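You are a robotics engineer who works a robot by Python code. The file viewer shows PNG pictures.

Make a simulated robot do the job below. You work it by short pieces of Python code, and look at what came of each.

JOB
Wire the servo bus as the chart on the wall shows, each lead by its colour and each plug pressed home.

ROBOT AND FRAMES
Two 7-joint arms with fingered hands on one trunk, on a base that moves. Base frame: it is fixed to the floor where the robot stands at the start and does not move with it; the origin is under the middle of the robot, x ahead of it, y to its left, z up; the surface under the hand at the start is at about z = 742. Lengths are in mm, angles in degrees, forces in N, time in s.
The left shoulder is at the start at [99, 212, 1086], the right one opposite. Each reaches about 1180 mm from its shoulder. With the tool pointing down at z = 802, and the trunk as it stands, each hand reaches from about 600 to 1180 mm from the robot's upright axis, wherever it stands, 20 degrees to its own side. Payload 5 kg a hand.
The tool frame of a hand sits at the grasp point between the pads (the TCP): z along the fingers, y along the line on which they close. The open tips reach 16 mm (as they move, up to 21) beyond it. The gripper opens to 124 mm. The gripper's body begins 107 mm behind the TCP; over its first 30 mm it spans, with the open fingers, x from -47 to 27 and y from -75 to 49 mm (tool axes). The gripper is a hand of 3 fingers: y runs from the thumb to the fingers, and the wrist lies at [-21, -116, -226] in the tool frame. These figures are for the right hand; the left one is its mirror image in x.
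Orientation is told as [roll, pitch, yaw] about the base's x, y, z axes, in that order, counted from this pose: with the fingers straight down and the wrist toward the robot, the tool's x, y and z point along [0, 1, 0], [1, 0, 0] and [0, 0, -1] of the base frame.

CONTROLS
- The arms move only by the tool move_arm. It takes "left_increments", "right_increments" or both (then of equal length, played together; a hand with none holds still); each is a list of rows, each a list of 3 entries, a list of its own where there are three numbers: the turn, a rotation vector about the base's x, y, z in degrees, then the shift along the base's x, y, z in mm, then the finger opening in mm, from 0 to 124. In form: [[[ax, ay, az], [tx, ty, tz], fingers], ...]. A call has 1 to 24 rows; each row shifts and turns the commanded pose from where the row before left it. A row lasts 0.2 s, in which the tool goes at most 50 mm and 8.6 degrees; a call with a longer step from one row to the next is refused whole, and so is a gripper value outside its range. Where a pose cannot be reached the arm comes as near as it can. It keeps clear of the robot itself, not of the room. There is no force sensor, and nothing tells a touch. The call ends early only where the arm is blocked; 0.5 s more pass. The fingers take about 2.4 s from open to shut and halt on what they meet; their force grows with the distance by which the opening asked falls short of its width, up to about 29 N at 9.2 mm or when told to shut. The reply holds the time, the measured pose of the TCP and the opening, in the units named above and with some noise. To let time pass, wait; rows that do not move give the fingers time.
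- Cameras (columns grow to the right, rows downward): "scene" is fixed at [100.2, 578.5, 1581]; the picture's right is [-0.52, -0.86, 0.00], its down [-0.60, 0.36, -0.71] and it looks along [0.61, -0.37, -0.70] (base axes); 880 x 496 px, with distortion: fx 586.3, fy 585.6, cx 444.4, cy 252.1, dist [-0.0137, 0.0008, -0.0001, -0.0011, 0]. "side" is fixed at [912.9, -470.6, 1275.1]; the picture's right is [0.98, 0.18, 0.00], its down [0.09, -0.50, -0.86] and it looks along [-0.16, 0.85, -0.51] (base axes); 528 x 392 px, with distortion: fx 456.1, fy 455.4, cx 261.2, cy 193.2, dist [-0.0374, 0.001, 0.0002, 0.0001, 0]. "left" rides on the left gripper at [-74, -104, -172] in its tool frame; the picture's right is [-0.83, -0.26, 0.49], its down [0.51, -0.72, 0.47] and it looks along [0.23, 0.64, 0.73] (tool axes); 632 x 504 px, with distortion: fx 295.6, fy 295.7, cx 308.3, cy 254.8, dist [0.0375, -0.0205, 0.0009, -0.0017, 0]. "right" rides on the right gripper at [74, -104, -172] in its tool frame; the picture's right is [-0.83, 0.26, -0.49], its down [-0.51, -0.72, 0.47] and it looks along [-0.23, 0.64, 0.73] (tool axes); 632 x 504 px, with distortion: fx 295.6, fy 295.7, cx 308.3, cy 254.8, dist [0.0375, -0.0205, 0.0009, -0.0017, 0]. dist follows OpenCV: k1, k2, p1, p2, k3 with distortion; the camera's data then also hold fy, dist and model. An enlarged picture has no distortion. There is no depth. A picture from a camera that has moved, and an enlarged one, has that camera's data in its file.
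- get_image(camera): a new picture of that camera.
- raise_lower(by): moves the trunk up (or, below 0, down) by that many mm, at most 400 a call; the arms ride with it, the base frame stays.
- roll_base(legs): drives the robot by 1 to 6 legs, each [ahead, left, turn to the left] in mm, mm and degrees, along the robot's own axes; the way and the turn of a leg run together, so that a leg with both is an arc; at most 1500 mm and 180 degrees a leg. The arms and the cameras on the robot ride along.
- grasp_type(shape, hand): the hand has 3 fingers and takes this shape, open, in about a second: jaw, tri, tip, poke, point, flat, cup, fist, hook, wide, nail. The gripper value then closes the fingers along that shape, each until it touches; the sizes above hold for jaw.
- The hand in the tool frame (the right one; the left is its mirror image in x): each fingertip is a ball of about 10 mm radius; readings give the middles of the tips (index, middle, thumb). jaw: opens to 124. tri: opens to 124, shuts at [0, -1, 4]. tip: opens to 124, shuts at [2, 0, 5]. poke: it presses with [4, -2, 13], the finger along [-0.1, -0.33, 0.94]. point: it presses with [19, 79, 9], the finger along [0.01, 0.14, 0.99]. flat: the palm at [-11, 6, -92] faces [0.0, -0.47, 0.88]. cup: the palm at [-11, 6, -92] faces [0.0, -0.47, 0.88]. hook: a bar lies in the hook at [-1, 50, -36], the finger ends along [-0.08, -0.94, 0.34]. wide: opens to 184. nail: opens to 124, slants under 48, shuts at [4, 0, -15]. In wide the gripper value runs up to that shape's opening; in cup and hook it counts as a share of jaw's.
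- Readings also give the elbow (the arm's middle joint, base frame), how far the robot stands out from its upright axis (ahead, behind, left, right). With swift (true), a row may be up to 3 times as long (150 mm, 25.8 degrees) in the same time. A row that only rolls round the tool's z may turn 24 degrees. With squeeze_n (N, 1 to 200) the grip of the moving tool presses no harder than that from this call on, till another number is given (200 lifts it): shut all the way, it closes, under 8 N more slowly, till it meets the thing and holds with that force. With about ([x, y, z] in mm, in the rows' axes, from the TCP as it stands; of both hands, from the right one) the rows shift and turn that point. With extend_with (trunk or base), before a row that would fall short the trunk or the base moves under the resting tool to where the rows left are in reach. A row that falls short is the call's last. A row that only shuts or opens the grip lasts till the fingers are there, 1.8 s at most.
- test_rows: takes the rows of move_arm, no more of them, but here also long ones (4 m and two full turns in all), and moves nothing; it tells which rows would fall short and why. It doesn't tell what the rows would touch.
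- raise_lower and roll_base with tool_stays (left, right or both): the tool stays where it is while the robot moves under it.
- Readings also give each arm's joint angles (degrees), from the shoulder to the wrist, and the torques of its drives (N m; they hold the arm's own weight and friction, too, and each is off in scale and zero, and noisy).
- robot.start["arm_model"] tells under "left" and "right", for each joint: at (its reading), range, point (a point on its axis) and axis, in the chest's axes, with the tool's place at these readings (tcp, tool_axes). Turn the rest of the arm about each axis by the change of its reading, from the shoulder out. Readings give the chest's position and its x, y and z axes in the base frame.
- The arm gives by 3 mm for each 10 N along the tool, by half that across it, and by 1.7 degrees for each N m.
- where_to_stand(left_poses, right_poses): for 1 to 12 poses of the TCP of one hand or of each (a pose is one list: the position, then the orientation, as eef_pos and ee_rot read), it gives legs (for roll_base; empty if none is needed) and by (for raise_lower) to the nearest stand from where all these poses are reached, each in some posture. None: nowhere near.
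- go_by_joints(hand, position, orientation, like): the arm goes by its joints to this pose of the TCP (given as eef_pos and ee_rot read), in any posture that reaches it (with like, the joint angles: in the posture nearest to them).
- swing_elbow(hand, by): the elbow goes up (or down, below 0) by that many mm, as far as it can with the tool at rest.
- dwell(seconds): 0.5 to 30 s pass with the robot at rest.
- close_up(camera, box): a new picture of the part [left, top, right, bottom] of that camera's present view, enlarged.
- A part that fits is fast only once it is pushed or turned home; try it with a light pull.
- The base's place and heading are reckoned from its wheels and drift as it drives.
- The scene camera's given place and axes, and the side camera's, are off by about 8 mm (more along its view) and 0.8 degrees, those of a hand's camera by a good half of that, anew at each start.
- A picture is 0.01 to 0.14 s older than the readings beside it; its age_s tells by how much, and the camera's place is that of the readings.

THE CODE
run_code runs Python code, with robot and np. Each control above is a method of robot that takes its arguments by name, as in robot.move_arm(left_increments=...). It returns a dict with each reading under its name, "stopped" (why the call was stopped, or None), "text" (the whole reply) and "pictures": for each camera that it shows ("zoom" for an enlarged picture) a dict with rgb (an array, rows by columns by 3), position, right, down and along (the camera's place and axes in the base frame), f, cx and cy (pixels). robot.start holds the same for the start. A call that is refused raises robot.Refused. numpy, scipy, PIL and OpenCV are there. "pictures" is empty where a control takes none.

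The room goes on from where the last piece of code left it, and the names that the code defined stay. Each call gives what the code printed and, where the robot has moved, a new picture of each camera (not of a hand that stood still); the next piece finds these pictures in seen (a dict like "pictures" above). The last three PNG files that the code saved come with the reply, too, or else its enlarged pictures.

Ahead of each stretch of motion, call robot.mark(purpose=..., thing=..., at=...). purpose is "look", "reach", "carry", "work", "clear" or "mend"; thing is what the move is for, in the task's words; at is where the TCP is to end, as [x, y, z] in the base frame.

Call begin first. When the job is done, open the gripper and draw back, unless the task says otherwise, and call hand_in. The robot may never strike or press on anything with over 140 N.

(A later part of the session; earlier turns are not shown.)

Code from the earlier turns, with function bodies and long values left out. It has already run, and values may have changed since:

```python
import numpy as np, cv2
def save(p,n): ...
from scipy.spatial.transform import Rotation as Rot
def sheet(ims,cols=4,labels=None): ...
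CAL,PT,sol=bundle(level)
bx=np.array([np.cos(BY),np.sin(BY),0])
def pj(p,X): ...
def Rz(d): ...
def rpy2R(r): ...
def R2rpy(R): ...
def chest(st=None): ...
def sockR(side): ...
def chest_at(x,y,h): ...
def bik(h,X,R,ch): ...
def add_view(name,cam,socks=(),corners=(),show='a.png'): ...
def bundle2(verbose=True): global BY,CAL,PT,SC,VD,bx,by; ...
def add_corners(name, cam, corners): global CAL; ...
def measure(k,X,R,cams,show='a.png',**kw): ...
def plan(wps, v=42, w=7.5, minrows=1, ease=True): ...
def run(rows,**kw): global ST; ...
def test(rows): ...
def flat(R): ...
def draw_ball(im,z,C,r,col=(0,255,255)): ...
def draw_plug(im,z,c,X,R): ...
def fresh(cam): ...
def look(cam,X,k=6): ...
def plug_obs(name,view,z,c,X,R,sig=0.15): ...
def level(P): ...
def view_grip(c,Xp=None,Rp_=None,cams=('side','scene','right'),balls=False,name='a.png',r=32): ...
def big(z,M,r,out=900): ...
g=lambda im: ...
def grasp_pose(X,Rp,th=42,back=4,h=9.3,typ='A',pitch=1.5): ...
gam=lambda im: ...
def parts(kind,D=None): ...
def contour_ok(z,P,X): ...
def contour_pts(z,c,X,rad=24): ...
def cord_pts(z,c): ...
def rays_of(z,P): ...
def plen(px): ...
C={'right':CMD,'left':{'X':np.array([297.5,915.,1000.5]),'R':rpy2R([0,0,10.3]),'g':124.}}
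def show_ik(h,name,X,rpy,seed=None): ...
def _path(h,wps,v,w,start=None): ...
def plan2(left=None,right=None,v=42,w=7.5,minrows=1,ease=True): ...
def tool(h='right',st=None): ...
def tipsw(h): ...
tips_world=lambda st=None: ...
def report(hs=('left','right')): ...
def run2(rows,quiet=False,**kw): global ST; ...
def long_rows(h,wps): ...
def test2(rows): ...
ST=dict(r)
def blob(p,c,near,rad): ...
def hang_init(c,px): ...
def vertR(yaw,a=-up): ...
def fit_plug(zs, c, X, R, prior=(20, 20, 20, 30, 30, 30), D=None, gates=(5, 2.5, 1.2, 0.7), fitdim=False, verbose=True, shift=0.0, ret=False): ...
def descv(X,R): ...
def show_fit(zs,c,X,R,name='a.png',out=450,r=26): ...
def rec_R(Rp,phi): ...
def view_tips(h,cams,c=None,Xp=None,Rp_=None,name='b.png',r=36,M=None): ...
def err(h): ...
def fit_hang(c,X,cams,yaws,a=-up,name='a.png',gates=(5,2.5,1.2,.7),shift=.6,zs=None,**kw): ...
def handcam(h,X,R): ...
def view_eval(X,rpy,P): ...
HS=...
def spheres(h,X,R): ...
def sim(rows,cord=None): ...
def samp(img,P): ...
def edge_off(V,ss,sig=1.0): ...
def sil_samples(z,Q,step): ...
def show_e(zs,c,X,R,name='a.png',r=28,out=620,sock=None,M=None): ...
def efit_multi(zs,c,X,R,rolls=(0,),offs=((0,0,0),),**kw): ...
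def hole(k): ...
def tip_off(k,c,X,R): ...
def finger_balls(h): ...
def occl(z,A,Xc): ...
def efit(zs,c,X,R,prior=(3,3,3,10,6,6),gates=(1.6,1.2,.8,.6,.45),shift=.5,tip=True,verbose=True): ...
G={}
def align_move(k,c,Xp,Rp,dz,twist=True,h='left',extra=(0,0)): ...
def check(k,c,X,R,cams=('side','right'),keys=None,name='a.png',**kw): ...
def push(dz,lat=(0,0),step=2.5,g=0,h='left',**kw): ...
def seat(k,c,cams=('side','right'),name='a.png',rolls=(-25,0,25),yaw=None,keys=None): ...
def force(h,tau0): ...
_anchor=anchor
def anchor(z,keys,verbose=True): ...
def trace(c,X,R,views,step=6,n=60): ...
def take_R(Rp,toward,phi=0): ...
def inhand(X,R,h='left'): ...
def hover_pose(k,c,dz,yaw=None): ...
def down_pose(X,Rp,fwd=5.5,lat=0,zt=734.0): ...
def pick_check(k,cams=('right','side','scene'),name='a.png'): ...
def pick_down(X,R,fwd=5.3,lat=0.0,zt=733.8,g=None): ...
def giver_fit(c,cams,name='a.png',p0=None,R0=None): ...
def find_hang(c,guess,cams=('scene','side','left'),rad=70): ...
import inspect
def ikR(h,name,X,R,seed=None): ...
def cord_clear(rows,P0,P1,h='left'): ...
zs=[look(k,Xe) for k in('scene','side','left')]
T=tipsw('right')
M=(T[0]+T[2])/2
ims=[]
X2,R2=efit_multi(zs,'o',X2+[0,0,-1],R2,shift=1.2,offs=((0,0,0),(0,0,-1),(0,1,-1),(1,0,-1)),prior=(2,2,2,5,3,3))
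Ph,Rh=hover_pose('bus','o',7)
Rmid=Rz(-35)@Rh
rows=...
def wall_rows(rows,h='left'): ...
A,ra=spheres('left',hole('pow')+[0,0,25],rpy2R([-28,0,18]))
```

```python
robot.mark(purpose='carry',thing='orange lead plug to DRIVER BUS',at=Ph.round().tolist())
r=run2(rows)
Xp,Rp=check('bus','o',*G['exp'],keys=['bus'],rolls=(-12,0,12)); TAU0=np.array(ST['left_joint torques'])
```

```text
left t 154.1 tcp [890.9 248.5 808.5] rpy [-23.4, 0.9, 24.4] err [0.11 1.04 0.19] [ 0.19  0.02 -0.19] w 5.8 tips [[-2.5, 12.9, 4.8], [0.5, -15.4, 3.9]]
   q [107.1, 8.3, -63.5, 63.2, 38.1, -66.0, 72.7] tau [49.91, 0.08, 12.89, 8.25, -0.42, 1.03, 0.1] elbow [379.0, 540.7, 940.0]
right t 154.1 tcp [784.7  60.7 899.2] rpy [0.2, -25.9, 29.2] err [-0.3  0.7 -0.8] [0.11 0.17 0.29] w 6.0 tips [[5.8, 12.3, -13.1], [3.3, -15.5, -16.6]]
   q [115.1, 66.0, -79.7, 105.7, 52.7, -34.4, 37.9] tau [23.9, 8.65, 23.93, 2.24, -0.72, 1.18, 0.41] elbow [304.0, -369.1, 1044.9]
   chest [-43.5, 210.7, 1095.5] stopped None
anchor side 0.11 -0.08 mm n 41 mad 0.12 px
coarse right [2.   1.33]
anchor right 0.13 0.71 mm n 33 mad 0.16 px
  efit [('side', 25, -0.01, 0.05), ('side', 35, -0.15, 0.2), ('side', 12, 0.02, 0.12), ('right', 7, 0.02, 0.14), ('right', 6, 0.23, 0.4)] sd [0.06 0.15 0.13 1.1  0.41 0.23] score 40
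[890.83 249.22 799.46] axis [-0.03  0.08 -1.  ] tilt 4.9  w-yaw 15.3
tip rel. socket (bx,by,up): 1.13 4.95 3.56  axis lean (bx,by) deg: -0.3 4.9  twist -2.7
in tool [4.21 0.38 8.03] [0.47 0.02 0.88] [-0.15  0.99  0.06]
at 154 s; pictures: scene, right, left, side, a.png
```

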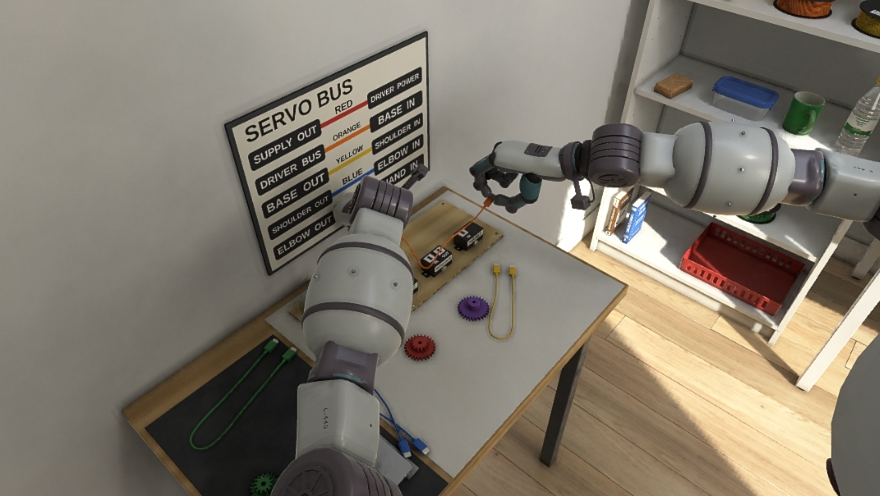

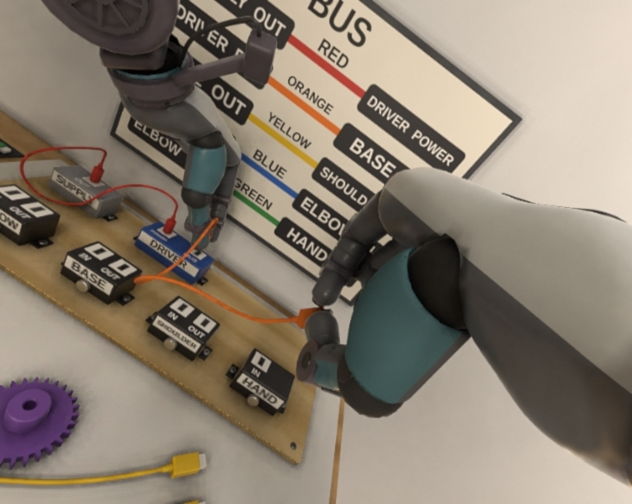

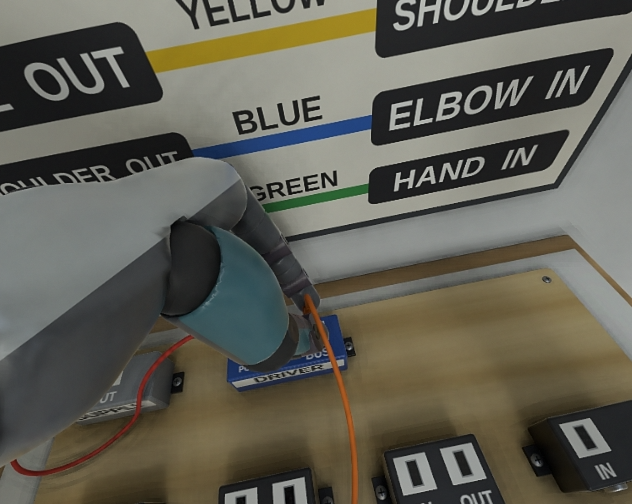

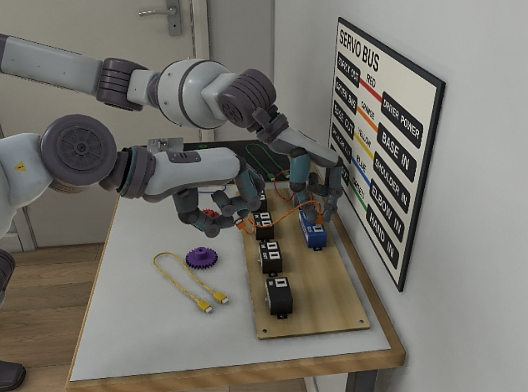

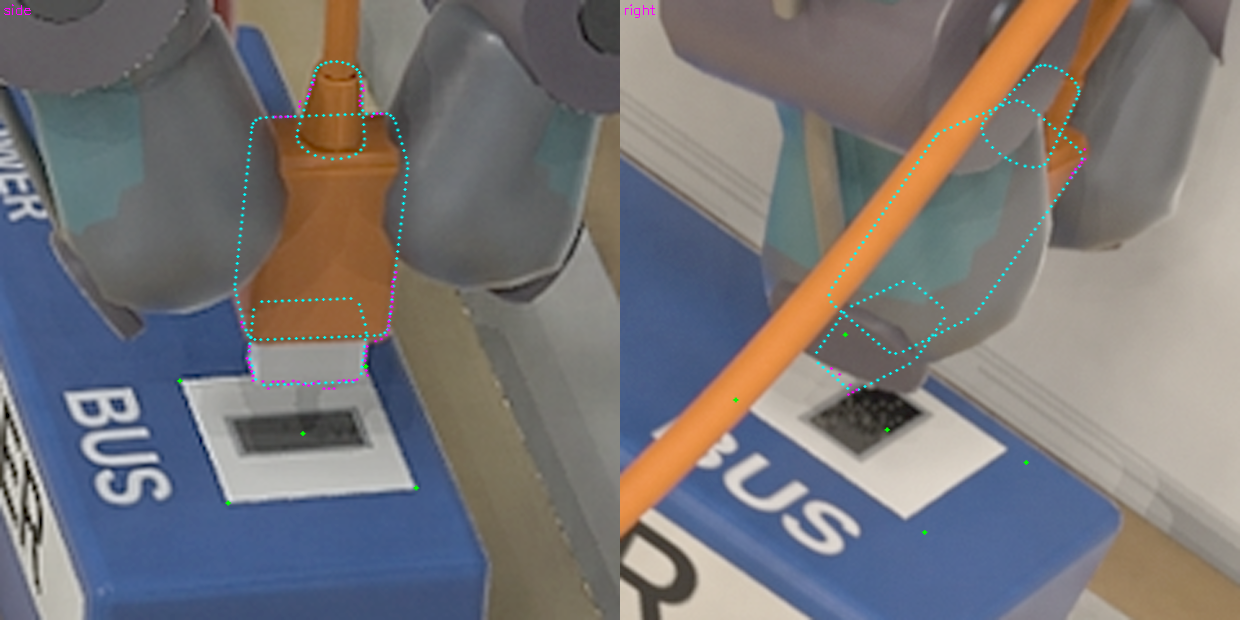

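```python
M=hole('bus')+[0,0,8]
zr=look('right',M,6); _anchor(zr,['bus']); zr['fb']=finger_balls('left')
zsd=G['zs'][0]
zl=look('left',M,4); zl['fb']=finger_balls('left')
ims=[]
for z in(zr,zl):
    s=z['f']/np.linalg.norm(M-z['position']); b=big(z,M,int(24*s),750); im=gam(b['rgb'])
    for p in pj(b,np.array([PT['bus'+str(i)] for i in range(4)]+[hole('bus')])): cv2.circle(im,tuple(np.round(p*16).astype(int).tolist()),30,(0,255,0),-1,cv2.LINE_AA,4)
    ims.append(im)
save(sheet(ims,2),'a.png')
```

```text
anchor right 0.41 0.85 mm n 34 mad 0.07 px
at 154 s; pictures: a.png
```

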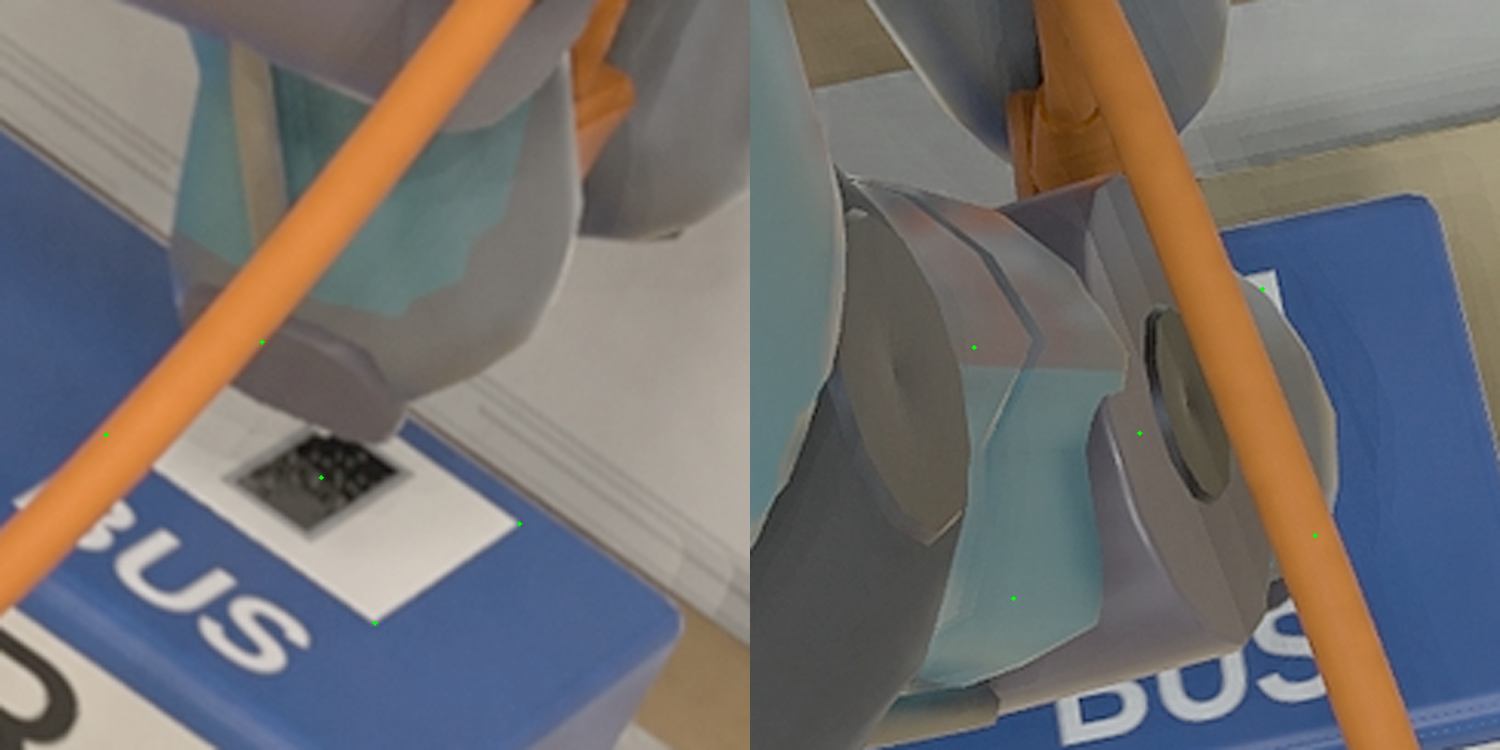

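```python
SRC={}
def redef(name,*pairs):
    s=SRC.get(name) or inspect.getsource(globals()[name])
    for a,b in pairs:
        assert a in s,a; s=s.replace(a,b)
    SRC[name]=s; exec(s,globals())
redef('efit',("if j==1 and not tip: continue","if j==1 and (not tip or z.get('notip')): continue"))
s=zl['f']/np.linalg.norm(M-zl['position']); zl['cx']+=0.96*s; zl['cy']-=1.15*s; zl['anch']=True
zr['notip']=zl['notip']=True
for zz in([zsd,zr],[zsd,zl],[zsd,zr,zl]):
    Xp,Rp=efit_multi(zz,'o',*G['exp'],rolls=(-8,0,8),offs=((0,0,0),(0,1,-1),(0,2,-2),(0,3,-3),(1,1,-1)),prior=(4,4,4,10,8,8)); tip_off('bus','o',Xp,Rp)
show_e(zz,'o',Xp,Rp,sock='bus',M=(Xp+hole('bus'))/2+[0,0,8],r=26,out=520)
```

```text
  efit [('side', 26, 0.01, 0.07), ('side', 35, -0.01, 0.23), ('side', 12, -0.0, 0.11), ('right', 17, -0.04, 0.05), ('right', 6, 0.02, 0.04)] sd [0.06 0.12 0.09 0.86 0.41 0.22] score 56
[890.93 246.95 800.92] axis [-0.03  0.06 -1.  ] tilt 4.1  w-yaw 15.0
tip rel. socket (bx,by,up): 0.43 2.53 5.00  axis lean (bx,by) deg: -0.7 4.1  twist -3.0
  efit [('side', 16, 0.02, 0.09), ('side', 39, -0.03, 0.21), ('side', 15, 0.2, 0.2), ('left', 32, 0.01, 0.03)] sd [0.06 0.12 0.16 1.31 0.42 0.25] score 56
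[891.29 245.1  803.69] axis [-0.05 -0.12 -0.99] tilt 7.7  w-yaw 10.3
tip rel. socket (bx,by,up): -0.96 -2.20 7.87  axis lean (bx,by) deg: -4.7 -6.0  twist -7.7
  efit [('side', 16, 0.0, 0.08), ('side', 38, -0.03, 0.21), ('side', 15, 0.2, 0.2), ('right', 9, 0.03, 0.12), ('left', 31, 0.01, 0.03)] sd [0.06 0.1  0.15 1.18 0.42 0.25] score 60
[891.28 245.1  803.65] axis [-0.05 -0.12 -0.99] tilt 7.5  w-yaw 10.1
tip rel. socket (bx,by,up): -0.94 -2.17 7.83  axis lean (bx,by) deg: -4.7 -5.9  twist -7.8
at 154 s; pictures: a.png
```

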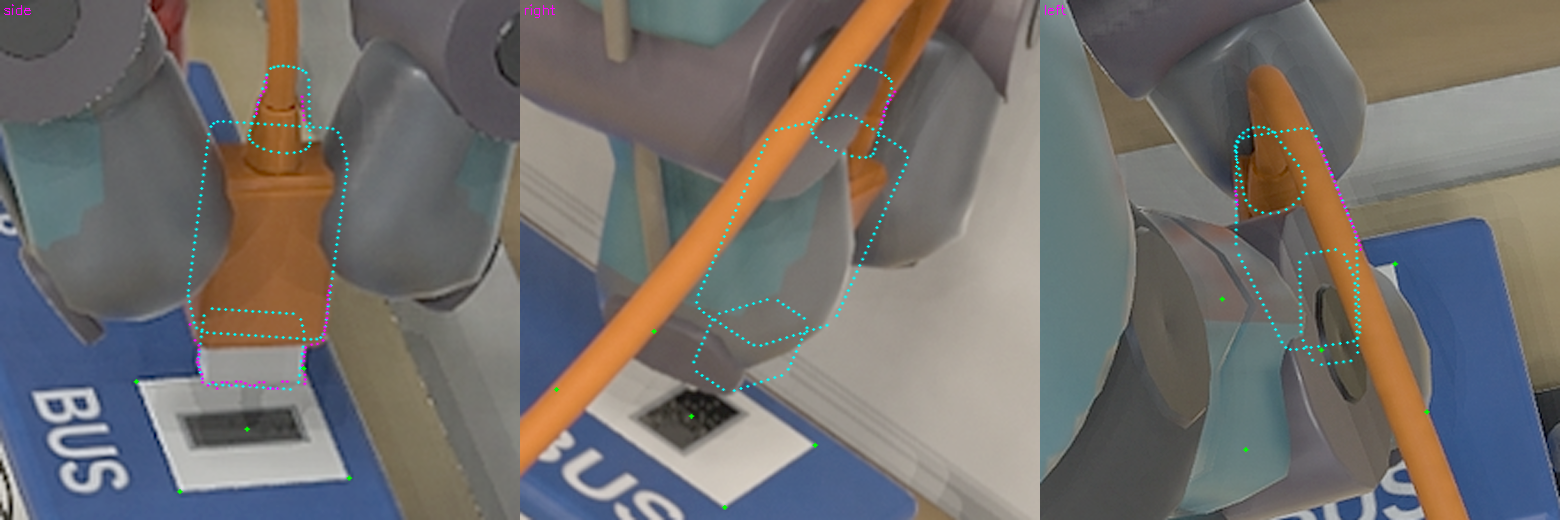

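```python
zz=[zsd,zr]
Xp,Rp=efit_multi(zz,'o',np.array([890.93,246.95,800.92]),vertR(15,[-.03,.06,-1]),prior=(4,4,4,10,8,8)); tip_off('bus','o',Xp,Rp)
show_e(zz,'o',Xp,Rp,sock='bus',M=(Xp+hole('bus'))/2+[0,0,7],r=21,out=760)
print('tips rel plug',(tipsw('left')[[0,2]]-Xp)@Rp)
for X,rp in(((800,60,880),(0,-55,45)),((830,50,890),(0,-45,60)),((850,40,890),(0,-40,70)),((790,70,870),(0,-60,30)),((860,30,900),(0,-35,75))): view_eval(X,rp,hole('bus')+[0,0,8])
```

```text
efit [('side', 26, 0.0, 0.06), ('side', 35, -0.01, 0.23), ('side', 12, -0.0, 0.11), ('right', 17, -0.03, 0.05), ('right', 6, 0.03, 0.04)] sd [0.06 0.12 0.09 0.85 0.41 0.22] score 56
[890.93 246.95 800.92] axis [-0.03  0.06 -1.  ] tilt 4.1  w-yaw 15.0
tip rel. socket (bx,by,up): 0.43 2.53 5.01  axis lean (bx,by) deg: -0.7 4.1  twist -3.0
tips rel plug [[ -4.2   13.67   0.24]
 [ -3.95 -14.76   1.82]]
(800, 60, 880) (0, -55, 45) px [192.21 321.02] dist 410 elev 15 az(from front) 26 cord span 216
(830, 50, 890) (0, -45, 60) px [219.33 307.83] dist 423 elev 21 az(from front) 38 cord span 220
(850, 40, 890) (0, -40, 70) px [235.86 297.46] dist 433 elev 23 az(from front) 46 cord span 226
(790, 70, 870) (0, -60, 30) px [158.8  316.96] dist 385 elev 12 az(from front) 16 cord span 205
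(860, 30, 900) (0, -35, 75) px [244.11 289.54] dist 447 elev 26 az(from front) 50 cord span 237
at 154 s; pictures: a.png
```

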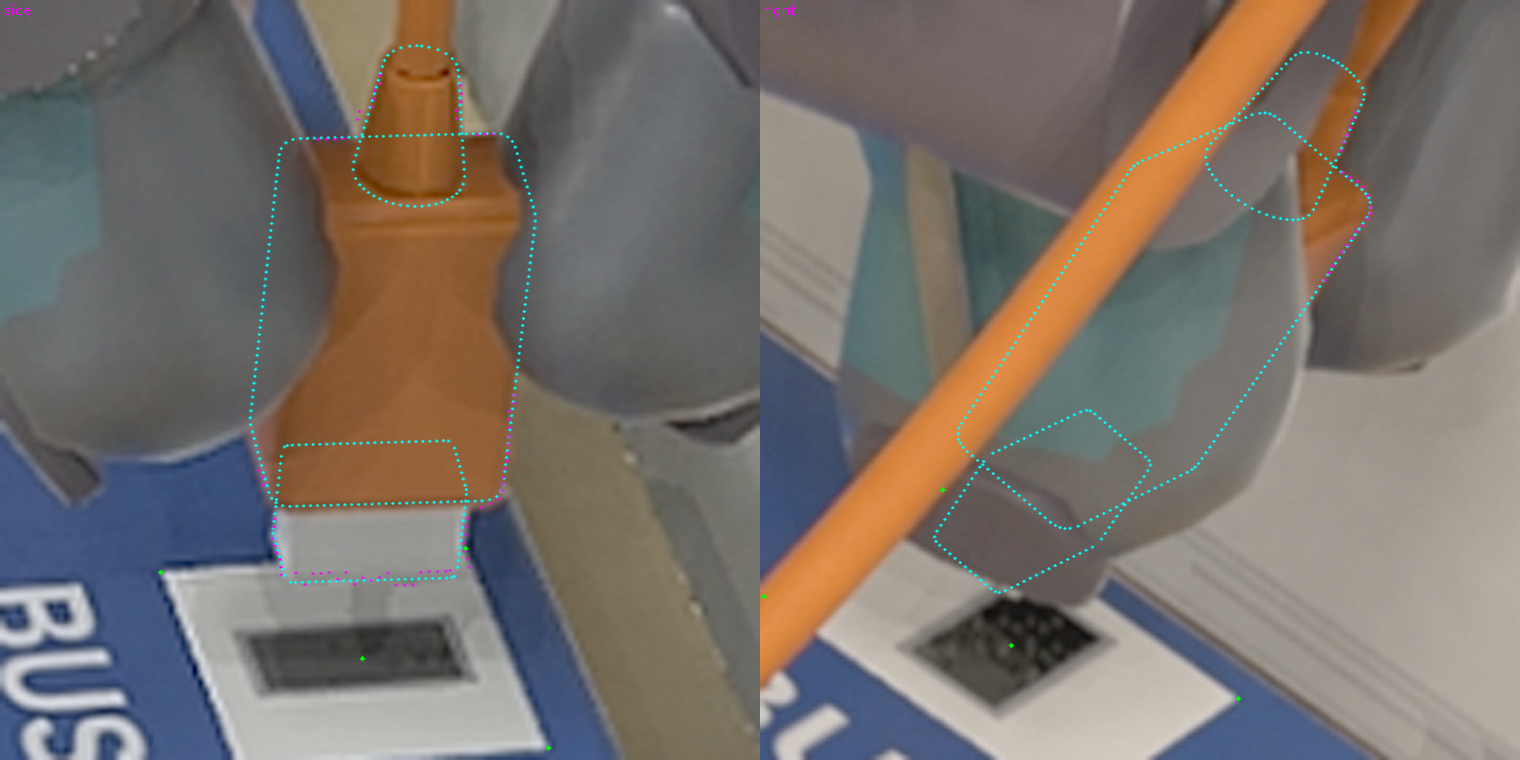

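```python
for X,rp in(((780,45,930),(0,-72,42)),((790,50,920),(0,-68,45)),((800,50,915),(0,-66,50)),((800,50,925),(0,-70,52))):
    view_eval(X,rp,hole('bus')+[0,0,5]); ch=chest(); show_ik('right','v',X,rp); A,ra=spheres('right',np.array(X,float),rpy2R(rp)); print('  lowest',(A[:,2]-ra).min())
```

```text
(780, 45, 930) (0, -72, 42) px [129.35 411.66] dist 424 elev 14 az(from front) 24 cord span 256
right v err 0.0 margin 43 [ 59.  53. -21. 100.   7.  13.  54.] elbow [ 219. -340.  824.] wrist [ 608. -138.  890.]
  lowest 827.5152848385003
(790, 50, 920) (0, -68, 45) px [149.79 391.64] dist 421 elev 14 az(from front) 26 cord span 244
right v err 0.0 margin 46 [ 69.  61. -37.  98.  24.  16.  43.] elbow [ 243. -365.  887.] wrist [ 627. -144.  897.]
  lowest 835.1077629822487
(800, 50, 915) (0, -66, 50) px [165.01 384.37] dist 421 elev 14 az(from front) 30 cord span 240
right v err 0.0 margin 51 [ 89.  66. -62.  93.  36.  25.  40.] elbow [ 273. -376.  959.] wrist [ 654. -158.  901.]
  lowest 838.9512082485892
(800, 50, 925) (0, -70, 52) px [157.98 409.67] dist 420 elev 14 az(from front) 30 cord span 245
right v err 0.0 margin 53 [ 88.  64. -61.  91.  36.  30.  40.] elbow [ 276. -371.  951.] wrist [ 662. -161.  893.]
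  lowest 831.2922083804358
at 154 s; pictures: none, as the robot has not moved
```

```python
Rp_=vertR(15,[-.025,.045,-1])
Pa,Ra=align_move('bus','o',Xp,Rp_,3.5)
rows=plan2(left=[(Pa,Ra,0,3)],right=[(np.array([800,50,912.]),rpy2R([0,-64,48]),0)],w=6.5)
sim(rows,cord=[('left',[0,0,-15]),('right',[20,0,-5])])
robot.mark(purpose='carry',thing='orange lead plug to DRIVER BUS',at=Pa.round().tolist())
r=run2(rows)
def anchor2(z,keys):
    if z['cam'] not in('left','right'): return _anchor(z,keys)
    return _anchor(z,keys)
M=hole('bus')+[0,0,8]
zsd=look('side',M); zr=look('right',M); 
for z in(zsd,zr): _anchor(z,['bus']); z['fb']=finger_balls('left')
zz=[zsd,zr]
Xp,Rp=efit_multi(zz,'o',*G['exp'],offs=((0,0,0),(0,1,-.7),(0,-1,.7)),prior=(4,4,4,10,8,8)); tip_off('bus','o',Xp,Rp)
show_e(zz,'o',Xp,Rp,sock='bus',M=(Xp+hole('bus'))/2+[0,0,5],r=21,out=760)
```

```text
9 rows; hands apart [106, 110, 113, 115, 118, 122, 125, 128, 129] 
 wall min 8 lowest 811 cord span [227, 229, 230, 232, 234, 235, 237, 238, 239]
left t 156.4 tcp [890.9 245.2 807.6] rpy [-26.7, 0.9, 27.4] err [ 0.56 -1.09  0.84] [-0.24  0.07 -0.1 ] w 5.8 tips [[-2.5, 12.9, 4.8], [0.5, -15.4, 3.9]]
   q [106.0, 8.9, -62.6, 65.3, 35.6, -65.7, 77.7] tau [49.23, -0.86, 12.19, 7.71, -0.44, 1.24, -0.13] elbow [372.8, 543.8, 930.6]
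right t 156.4 tcp [798.3  50.4 912.8] rpy [0.5, -63.9, 47.3] err [-1.7  0.4  0.8] [ 0.07  0.23 -0.25] w 6.0 tips [[5.8, 12.3, -13.1], [3.3, -15.5, -16.6]]
   q [87.8, 66.1, -60.2, 94.7, 37.6, 19.9, 38.1] tau [22.45, 18.68, 22.85, 4.57, 0.76, 1.15, 0.42] elbow [268.7, -378.7, 955.5]
   chest [-45.0, 211.3, 1091.1] stopped None
anchor side 0.11 -0.09 mm n 46 mad 0.16 px
anchor right 0.84 0.82 mm n 56 mad 0.14 px
  efit [('side', 23, 0.1, 0.11), ('side', 36, 0.1, 0.18), ('side', 15, 0.02, 0.07), ('right', 30, 0.02, 0.16), ('right', 48, 0.07, 0.18), ('right', 13, -0.01, 0.03)] sd [0.06 0.09 0.06 0.58 0.18 0.21] score 81
[891.02 243.83 800.59] axis [ 0.01 -0.02 -1.  ] tilt 1.3  w-yaw 21.4
tip rel. socket (bx,by,up): -0.27 -1.98 4.64  axis lean (bx,by) deg: -0.0 -1.3  twist 3.4
at 156 s; pictures: scene, right, left, side, a.png
```

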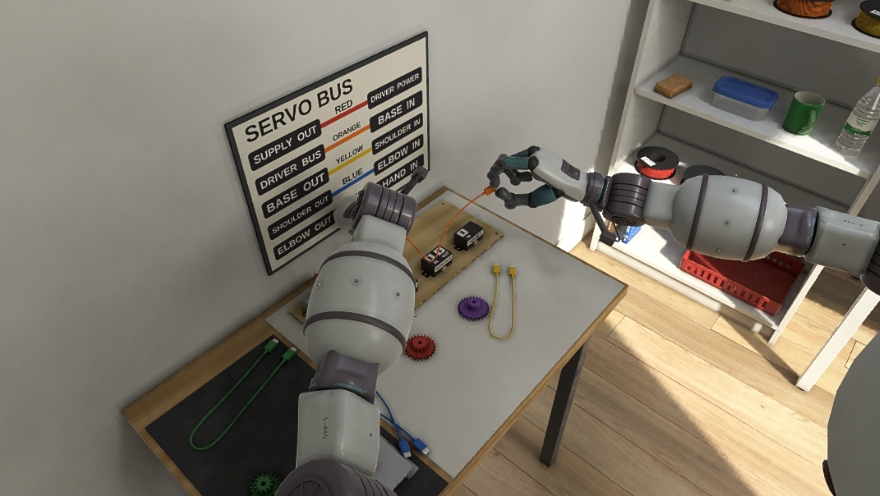

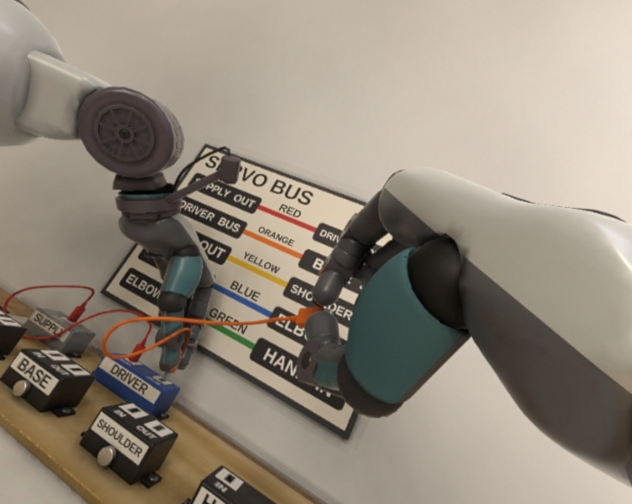

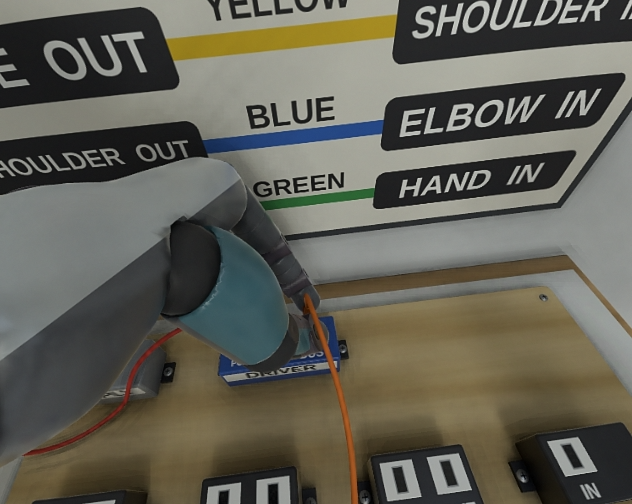

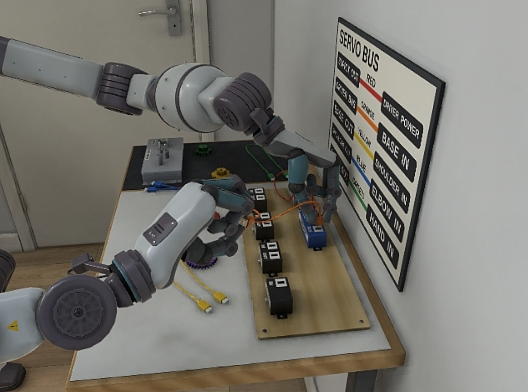

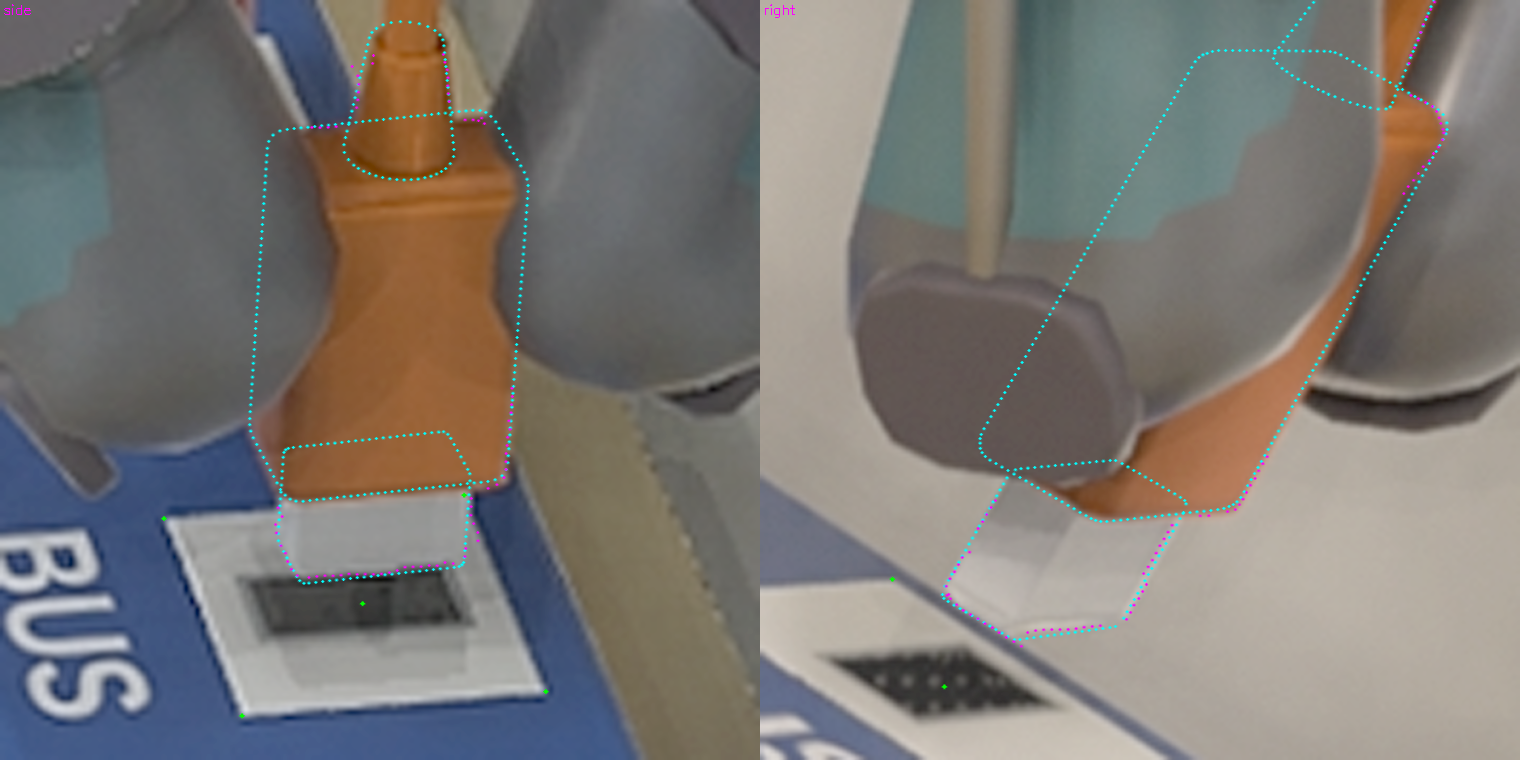

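```python
def chk(k,c,X,R,cams=('side','right'),keys=None,name='a.png',coarse=False,**kw):
    zs=[look(cam,hole(k)+[0,0,8]) for cam in cams]
    for z in zs: (anchor if coarse else _anchor)(z,keys or [k]); z['fb']=finger_balls('left')
    kw.setdefault('offs',((0,0,0),(0,1,-.7),(0,-1,.7),(1,0,0),(-1,0,0))); kw.setdefault('prior',(4,4,4,10,8,8))
    Xp,Rp=efit_multi(zs,c,X,R,**kw); tip_off(k,c,Xp,Rp); show_e(zs,c,Xp,Rp,sock=k,M=(Xp+hole(k))/2+[0,0,3],r=22,out=680 if len(cams)<3 else 520,name=name)
    print('tips rel plug',((tipsw('left')[[0,2]]-Xp)@Rp).round(1).tolist()); G['zs']=zs
    return Xp,Rp
Pa,Ra=align_move('bus','o',Xp,vertR(20.5,Rp[:,0]),1.8,extra=(-.3,0))
rows=plan2(left=[(Pa,Ra,0,2)])
r=run2(rows)
Xp,Rp=chk('bus','o',*G['exp']); TAU0=np.array(ST['left_joint torques'])
```

```text
left t 157.4 tcp [891.4 245.5 805.1] rpy [-25.1, 0.4, 25.1] err [ 1.5  -2.18  1.14] [ 0.21 -0.03  0.1 ] w 5.8 tips [[-2.5, 12.9, 4.8], [0.5, -15.4, 3.9]]
   q [106.5, 9.0, -63.7, 64.4, 37.3, -64.8, 74.8] tau [49.92, -0.43, 12.56, 6.98, -0.3, 1.23, 0.04] elbow [372.6, 546.8, 933.3]
   chest [-43.3, 209.8, 1092.6] stopped None
anchor side 0.12 -0.06 mm n 30 mad 0.09 px
anchor right 0.93 1.74 mm n 47 mad 0.19 px
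  efit [('side', 24, 0.05, 0.09), ('side', 33, 0.12, 0.13), ('side', 14, 0.11, 0.11), ('right', 31, -0.05, 0.11), ('right', 48, 0.06, 0.15), ('right', 11, -0.04, 0.04)] sd [0.06 0.09 0.06 0.6  0.19 0.2 ] score 84
[890.89 244.9  797.7 ] axis [-0.  0. -1.] tilt 0.2  w-yaw 18.4
tip rel. socket (bx,by,up): -0.07 -0.52 1.74  axis lean (bx,by) deg: -0.0 0.2  twist 0.4
tips rel plug [[-4.0, 14.0, 2.3], [-3.8, -14.5, 2.6]]
at 157 s; pictures: scene, side, a.png
```

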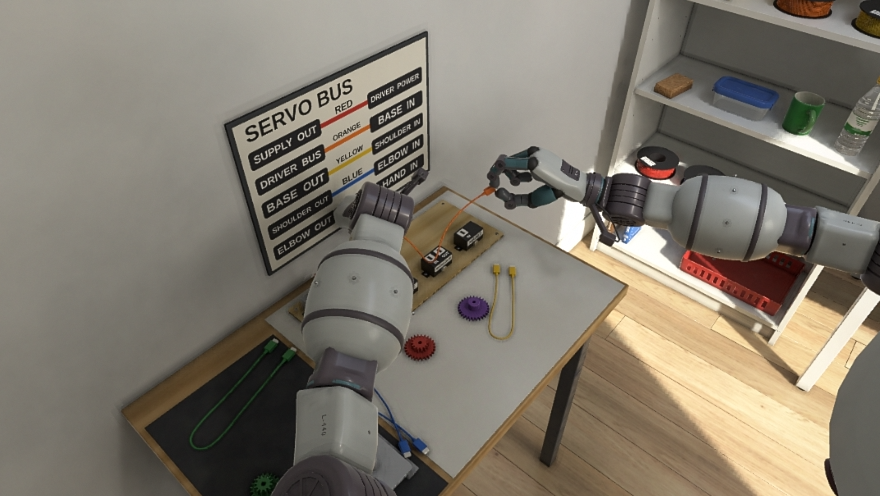

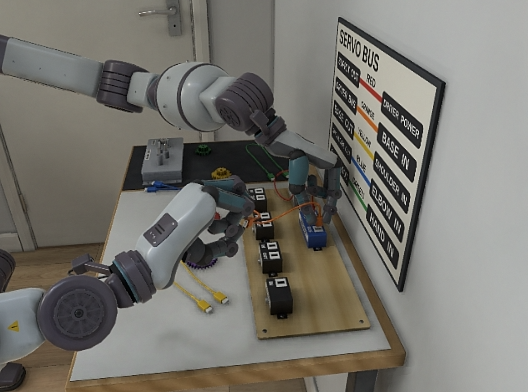

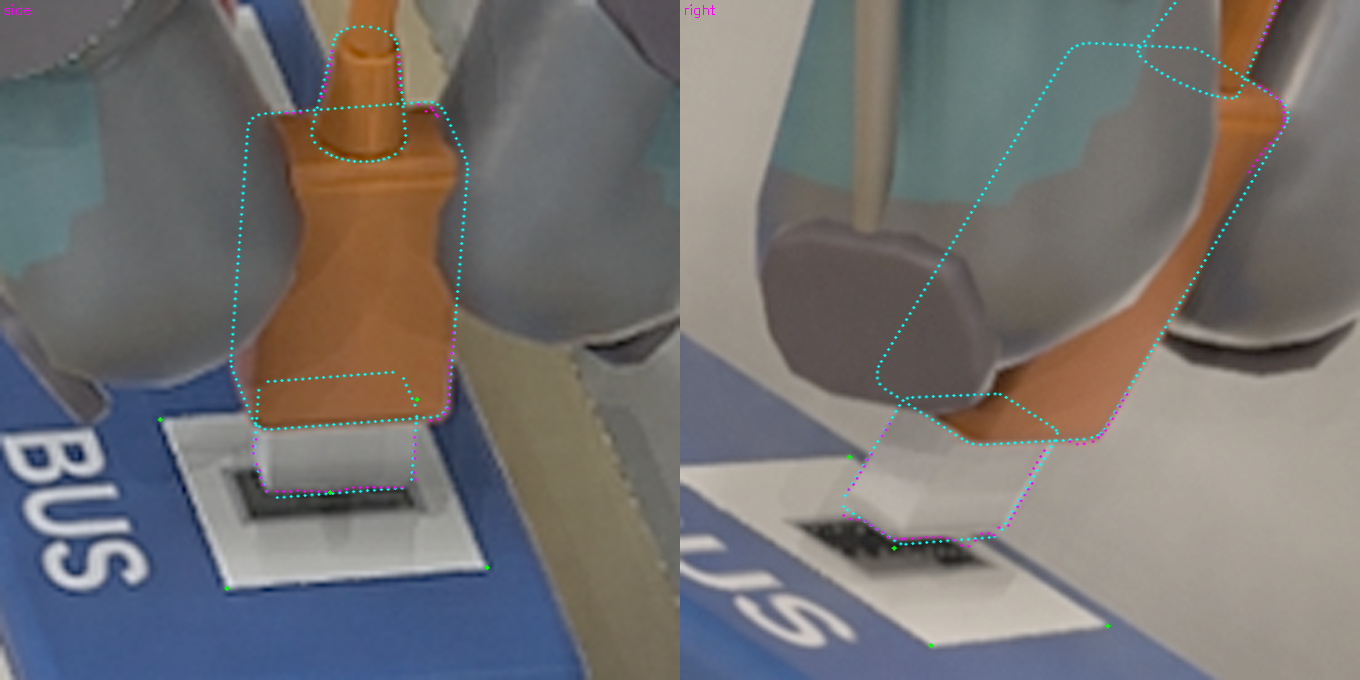

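```python
robot.mark(purpose='work',thing='orange plug into DRIVER BUS',at=(C['left']['X']-[0,0,9]).round().tolist())
r=push(-8.5,(-.15,.5)); print('force',force('left',TAU0))
Xp,Rp=chk('bus','o',Xp-[0,0,5],Rp,offs=((0,0,0),(0,0,2),(0,0,-2),(0,0,3.5)),tip=False,prior=(2,2,4,10,8,8))
```

```text
left t 158.9 tcp [890.4 247.7 800.5] rpy [-25.4, 0.3, 25.0] err [ 0.79 -0.41  5.04] [-0.02 -0.25  0.01] w 5.8 tips [[-2.5, 12.9, 4.8], [-0.6, -14.2, 3.3]]
   q [106.0, 9.2, -63.6, 64.7, 36.9, -64.3, 74.9] tau [42.3, 1.27, 8.63, 6.46, 0.07, -0.21, -0.31] elbow [370.8, 547.0, 928.5]
   chest [-44.5, 211.5, 1094.4] stopped None
force [ 3.82 -0.7   6.18]
anchor side 0.11 -0.06 mm n 24 mad 0.14 px
anchor right 1.77 2.03 mm n 48 mad 0.21 px
  efit [('side', 22, 0.02, 0.05), ('side', 14, 0.16, 0.16), ('right', 27, -0.0, 0.05), ('right', 10, 0.01, 0.02)] sd [0.06 0.14 0.09 1.32 0.41 0.37] score 56
[889.72 245.47 794.4 ] axis [ 0.01 -0.05 -1.  ] tilt 3.2  w-yaw 22.8
tip rel. socket (bx,by,up): -1.09 -0.57 -1.53  axis lean (bx,by) deg: -0.3 -3.2  twist 4.8
tips rel plug [[-2.8, 14.5, 2.2], [-3.3, -12.7, 0.9]]
at 159 s; pictures: scene, left, side, a.png
```

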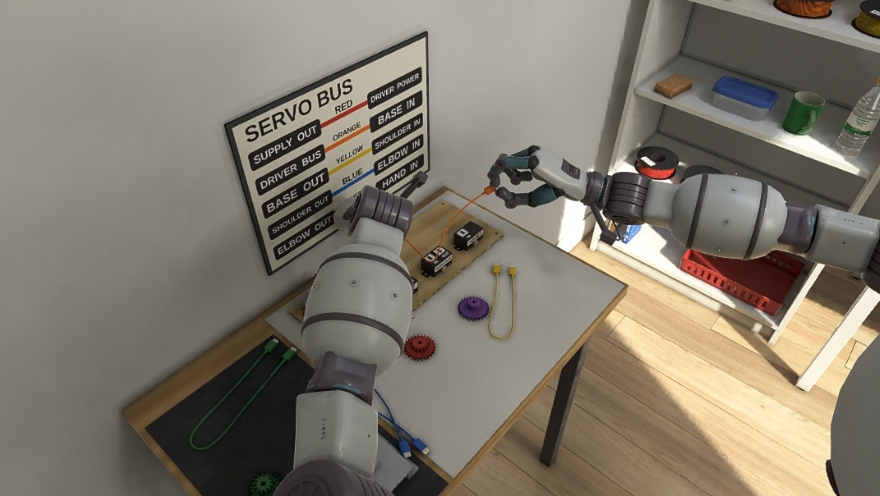

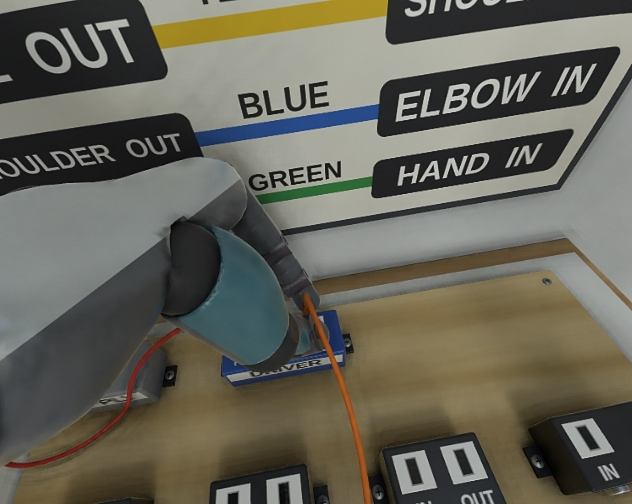

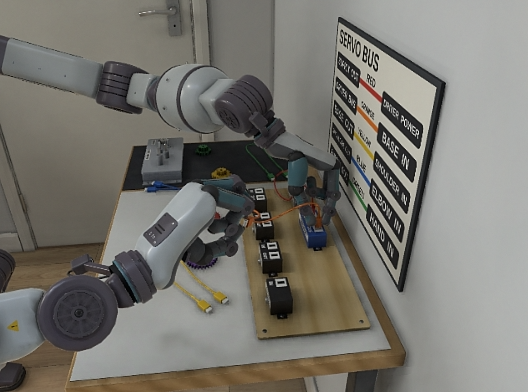

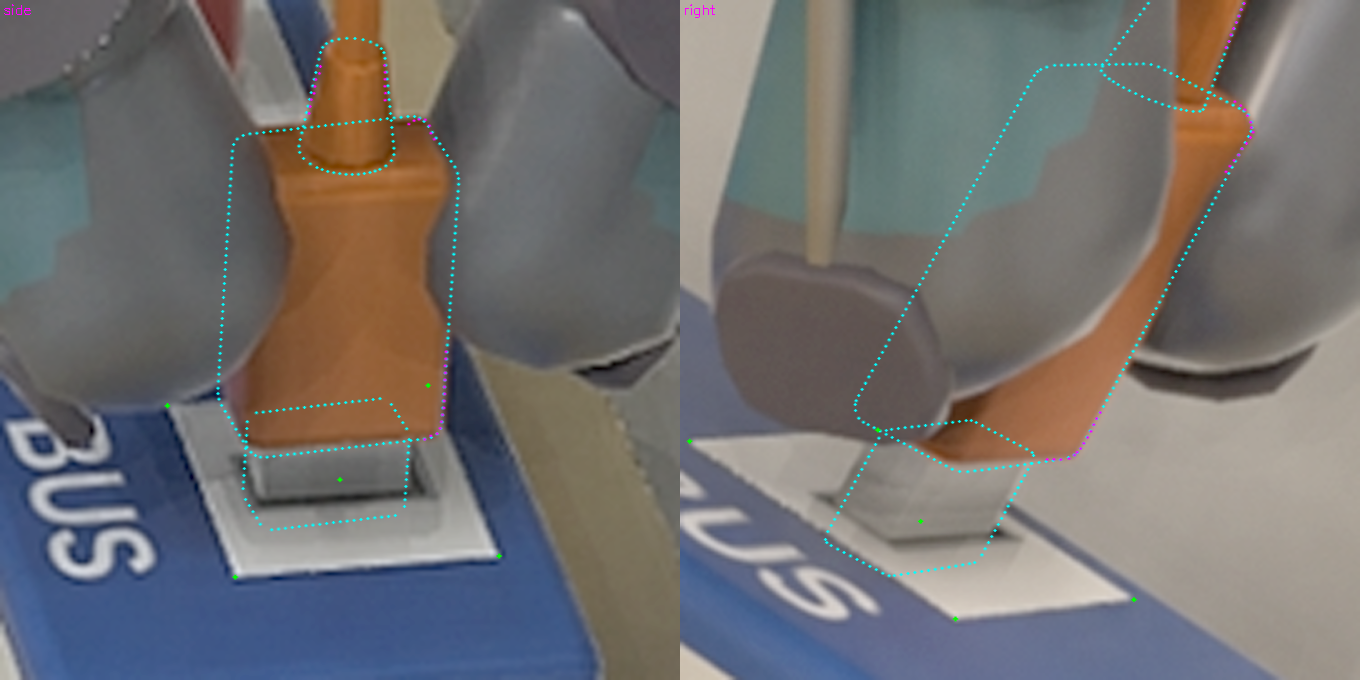

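```python
r=push(-9.5,(.5,-.7),squeeze_n=18); print('force',force('left',TAU0))
Xp,Rp=chk('bus','o',hole('bus')+[0,0,11],vertR(18),offs=((0,0,0),(0,0,2),(0,0,-1),(0,0,3.5)),tip=False,prior=(1,1,4,3,4,4)); print('front face',(Xp+10*Rp[:,0]-hole('bus'))[2])
```

```text
left t 160.2 tcp [889.7 247.8 795.7] rpy [-25.3, 0.0, 25.0] err [-0.6   0.2   9.74] [ 0.2  -0.48  0.  ] w 4.5 tips [[-4.2, 11.5, 5.8], [0.2, -14.4, 4.0]]
   q [105.6, 9.1, -63.5, 64.4, 36.6, -63.8, 74.8] tau [38.29, 0.58, 6.48, 4.95, 0.2, -0.72, -0.46] elbow [372.2, 546.8, 928.1]
   chest [-45.5, 211.2, 1094.0] stopped None
force [ 2.71 -0.02 11.12]
anchor side 0.03 -0.04 mm n 12 mad 0.05 px
anchor failed right
  efit [('side', 17, 0.01, 0.04), ('side', 12, 0.1, 0.1), ('right', 19, -0.0, 0.01), ('right', 3, 0.03, 0.03)] sd [0.08 0.54 0.37 1.73 0.77 0.43] score 44
[890.32 243.83 790.03] axis [-0.    0.02 -1.  ] tilt 1.2  w-yaw 18.0
tip rel. socket (bx,by,up): -0.85 -1.08 -5.93  axis lean (bx,by) deg: 0.3 1.2  twist 0.0
tips rel plug [[-2.2, 12.8, 0.8], [-2.0, -13.5, -0.7]]
front face 0.3712180050489451
at 160 s; pictures: scene, left, side, a.png
```

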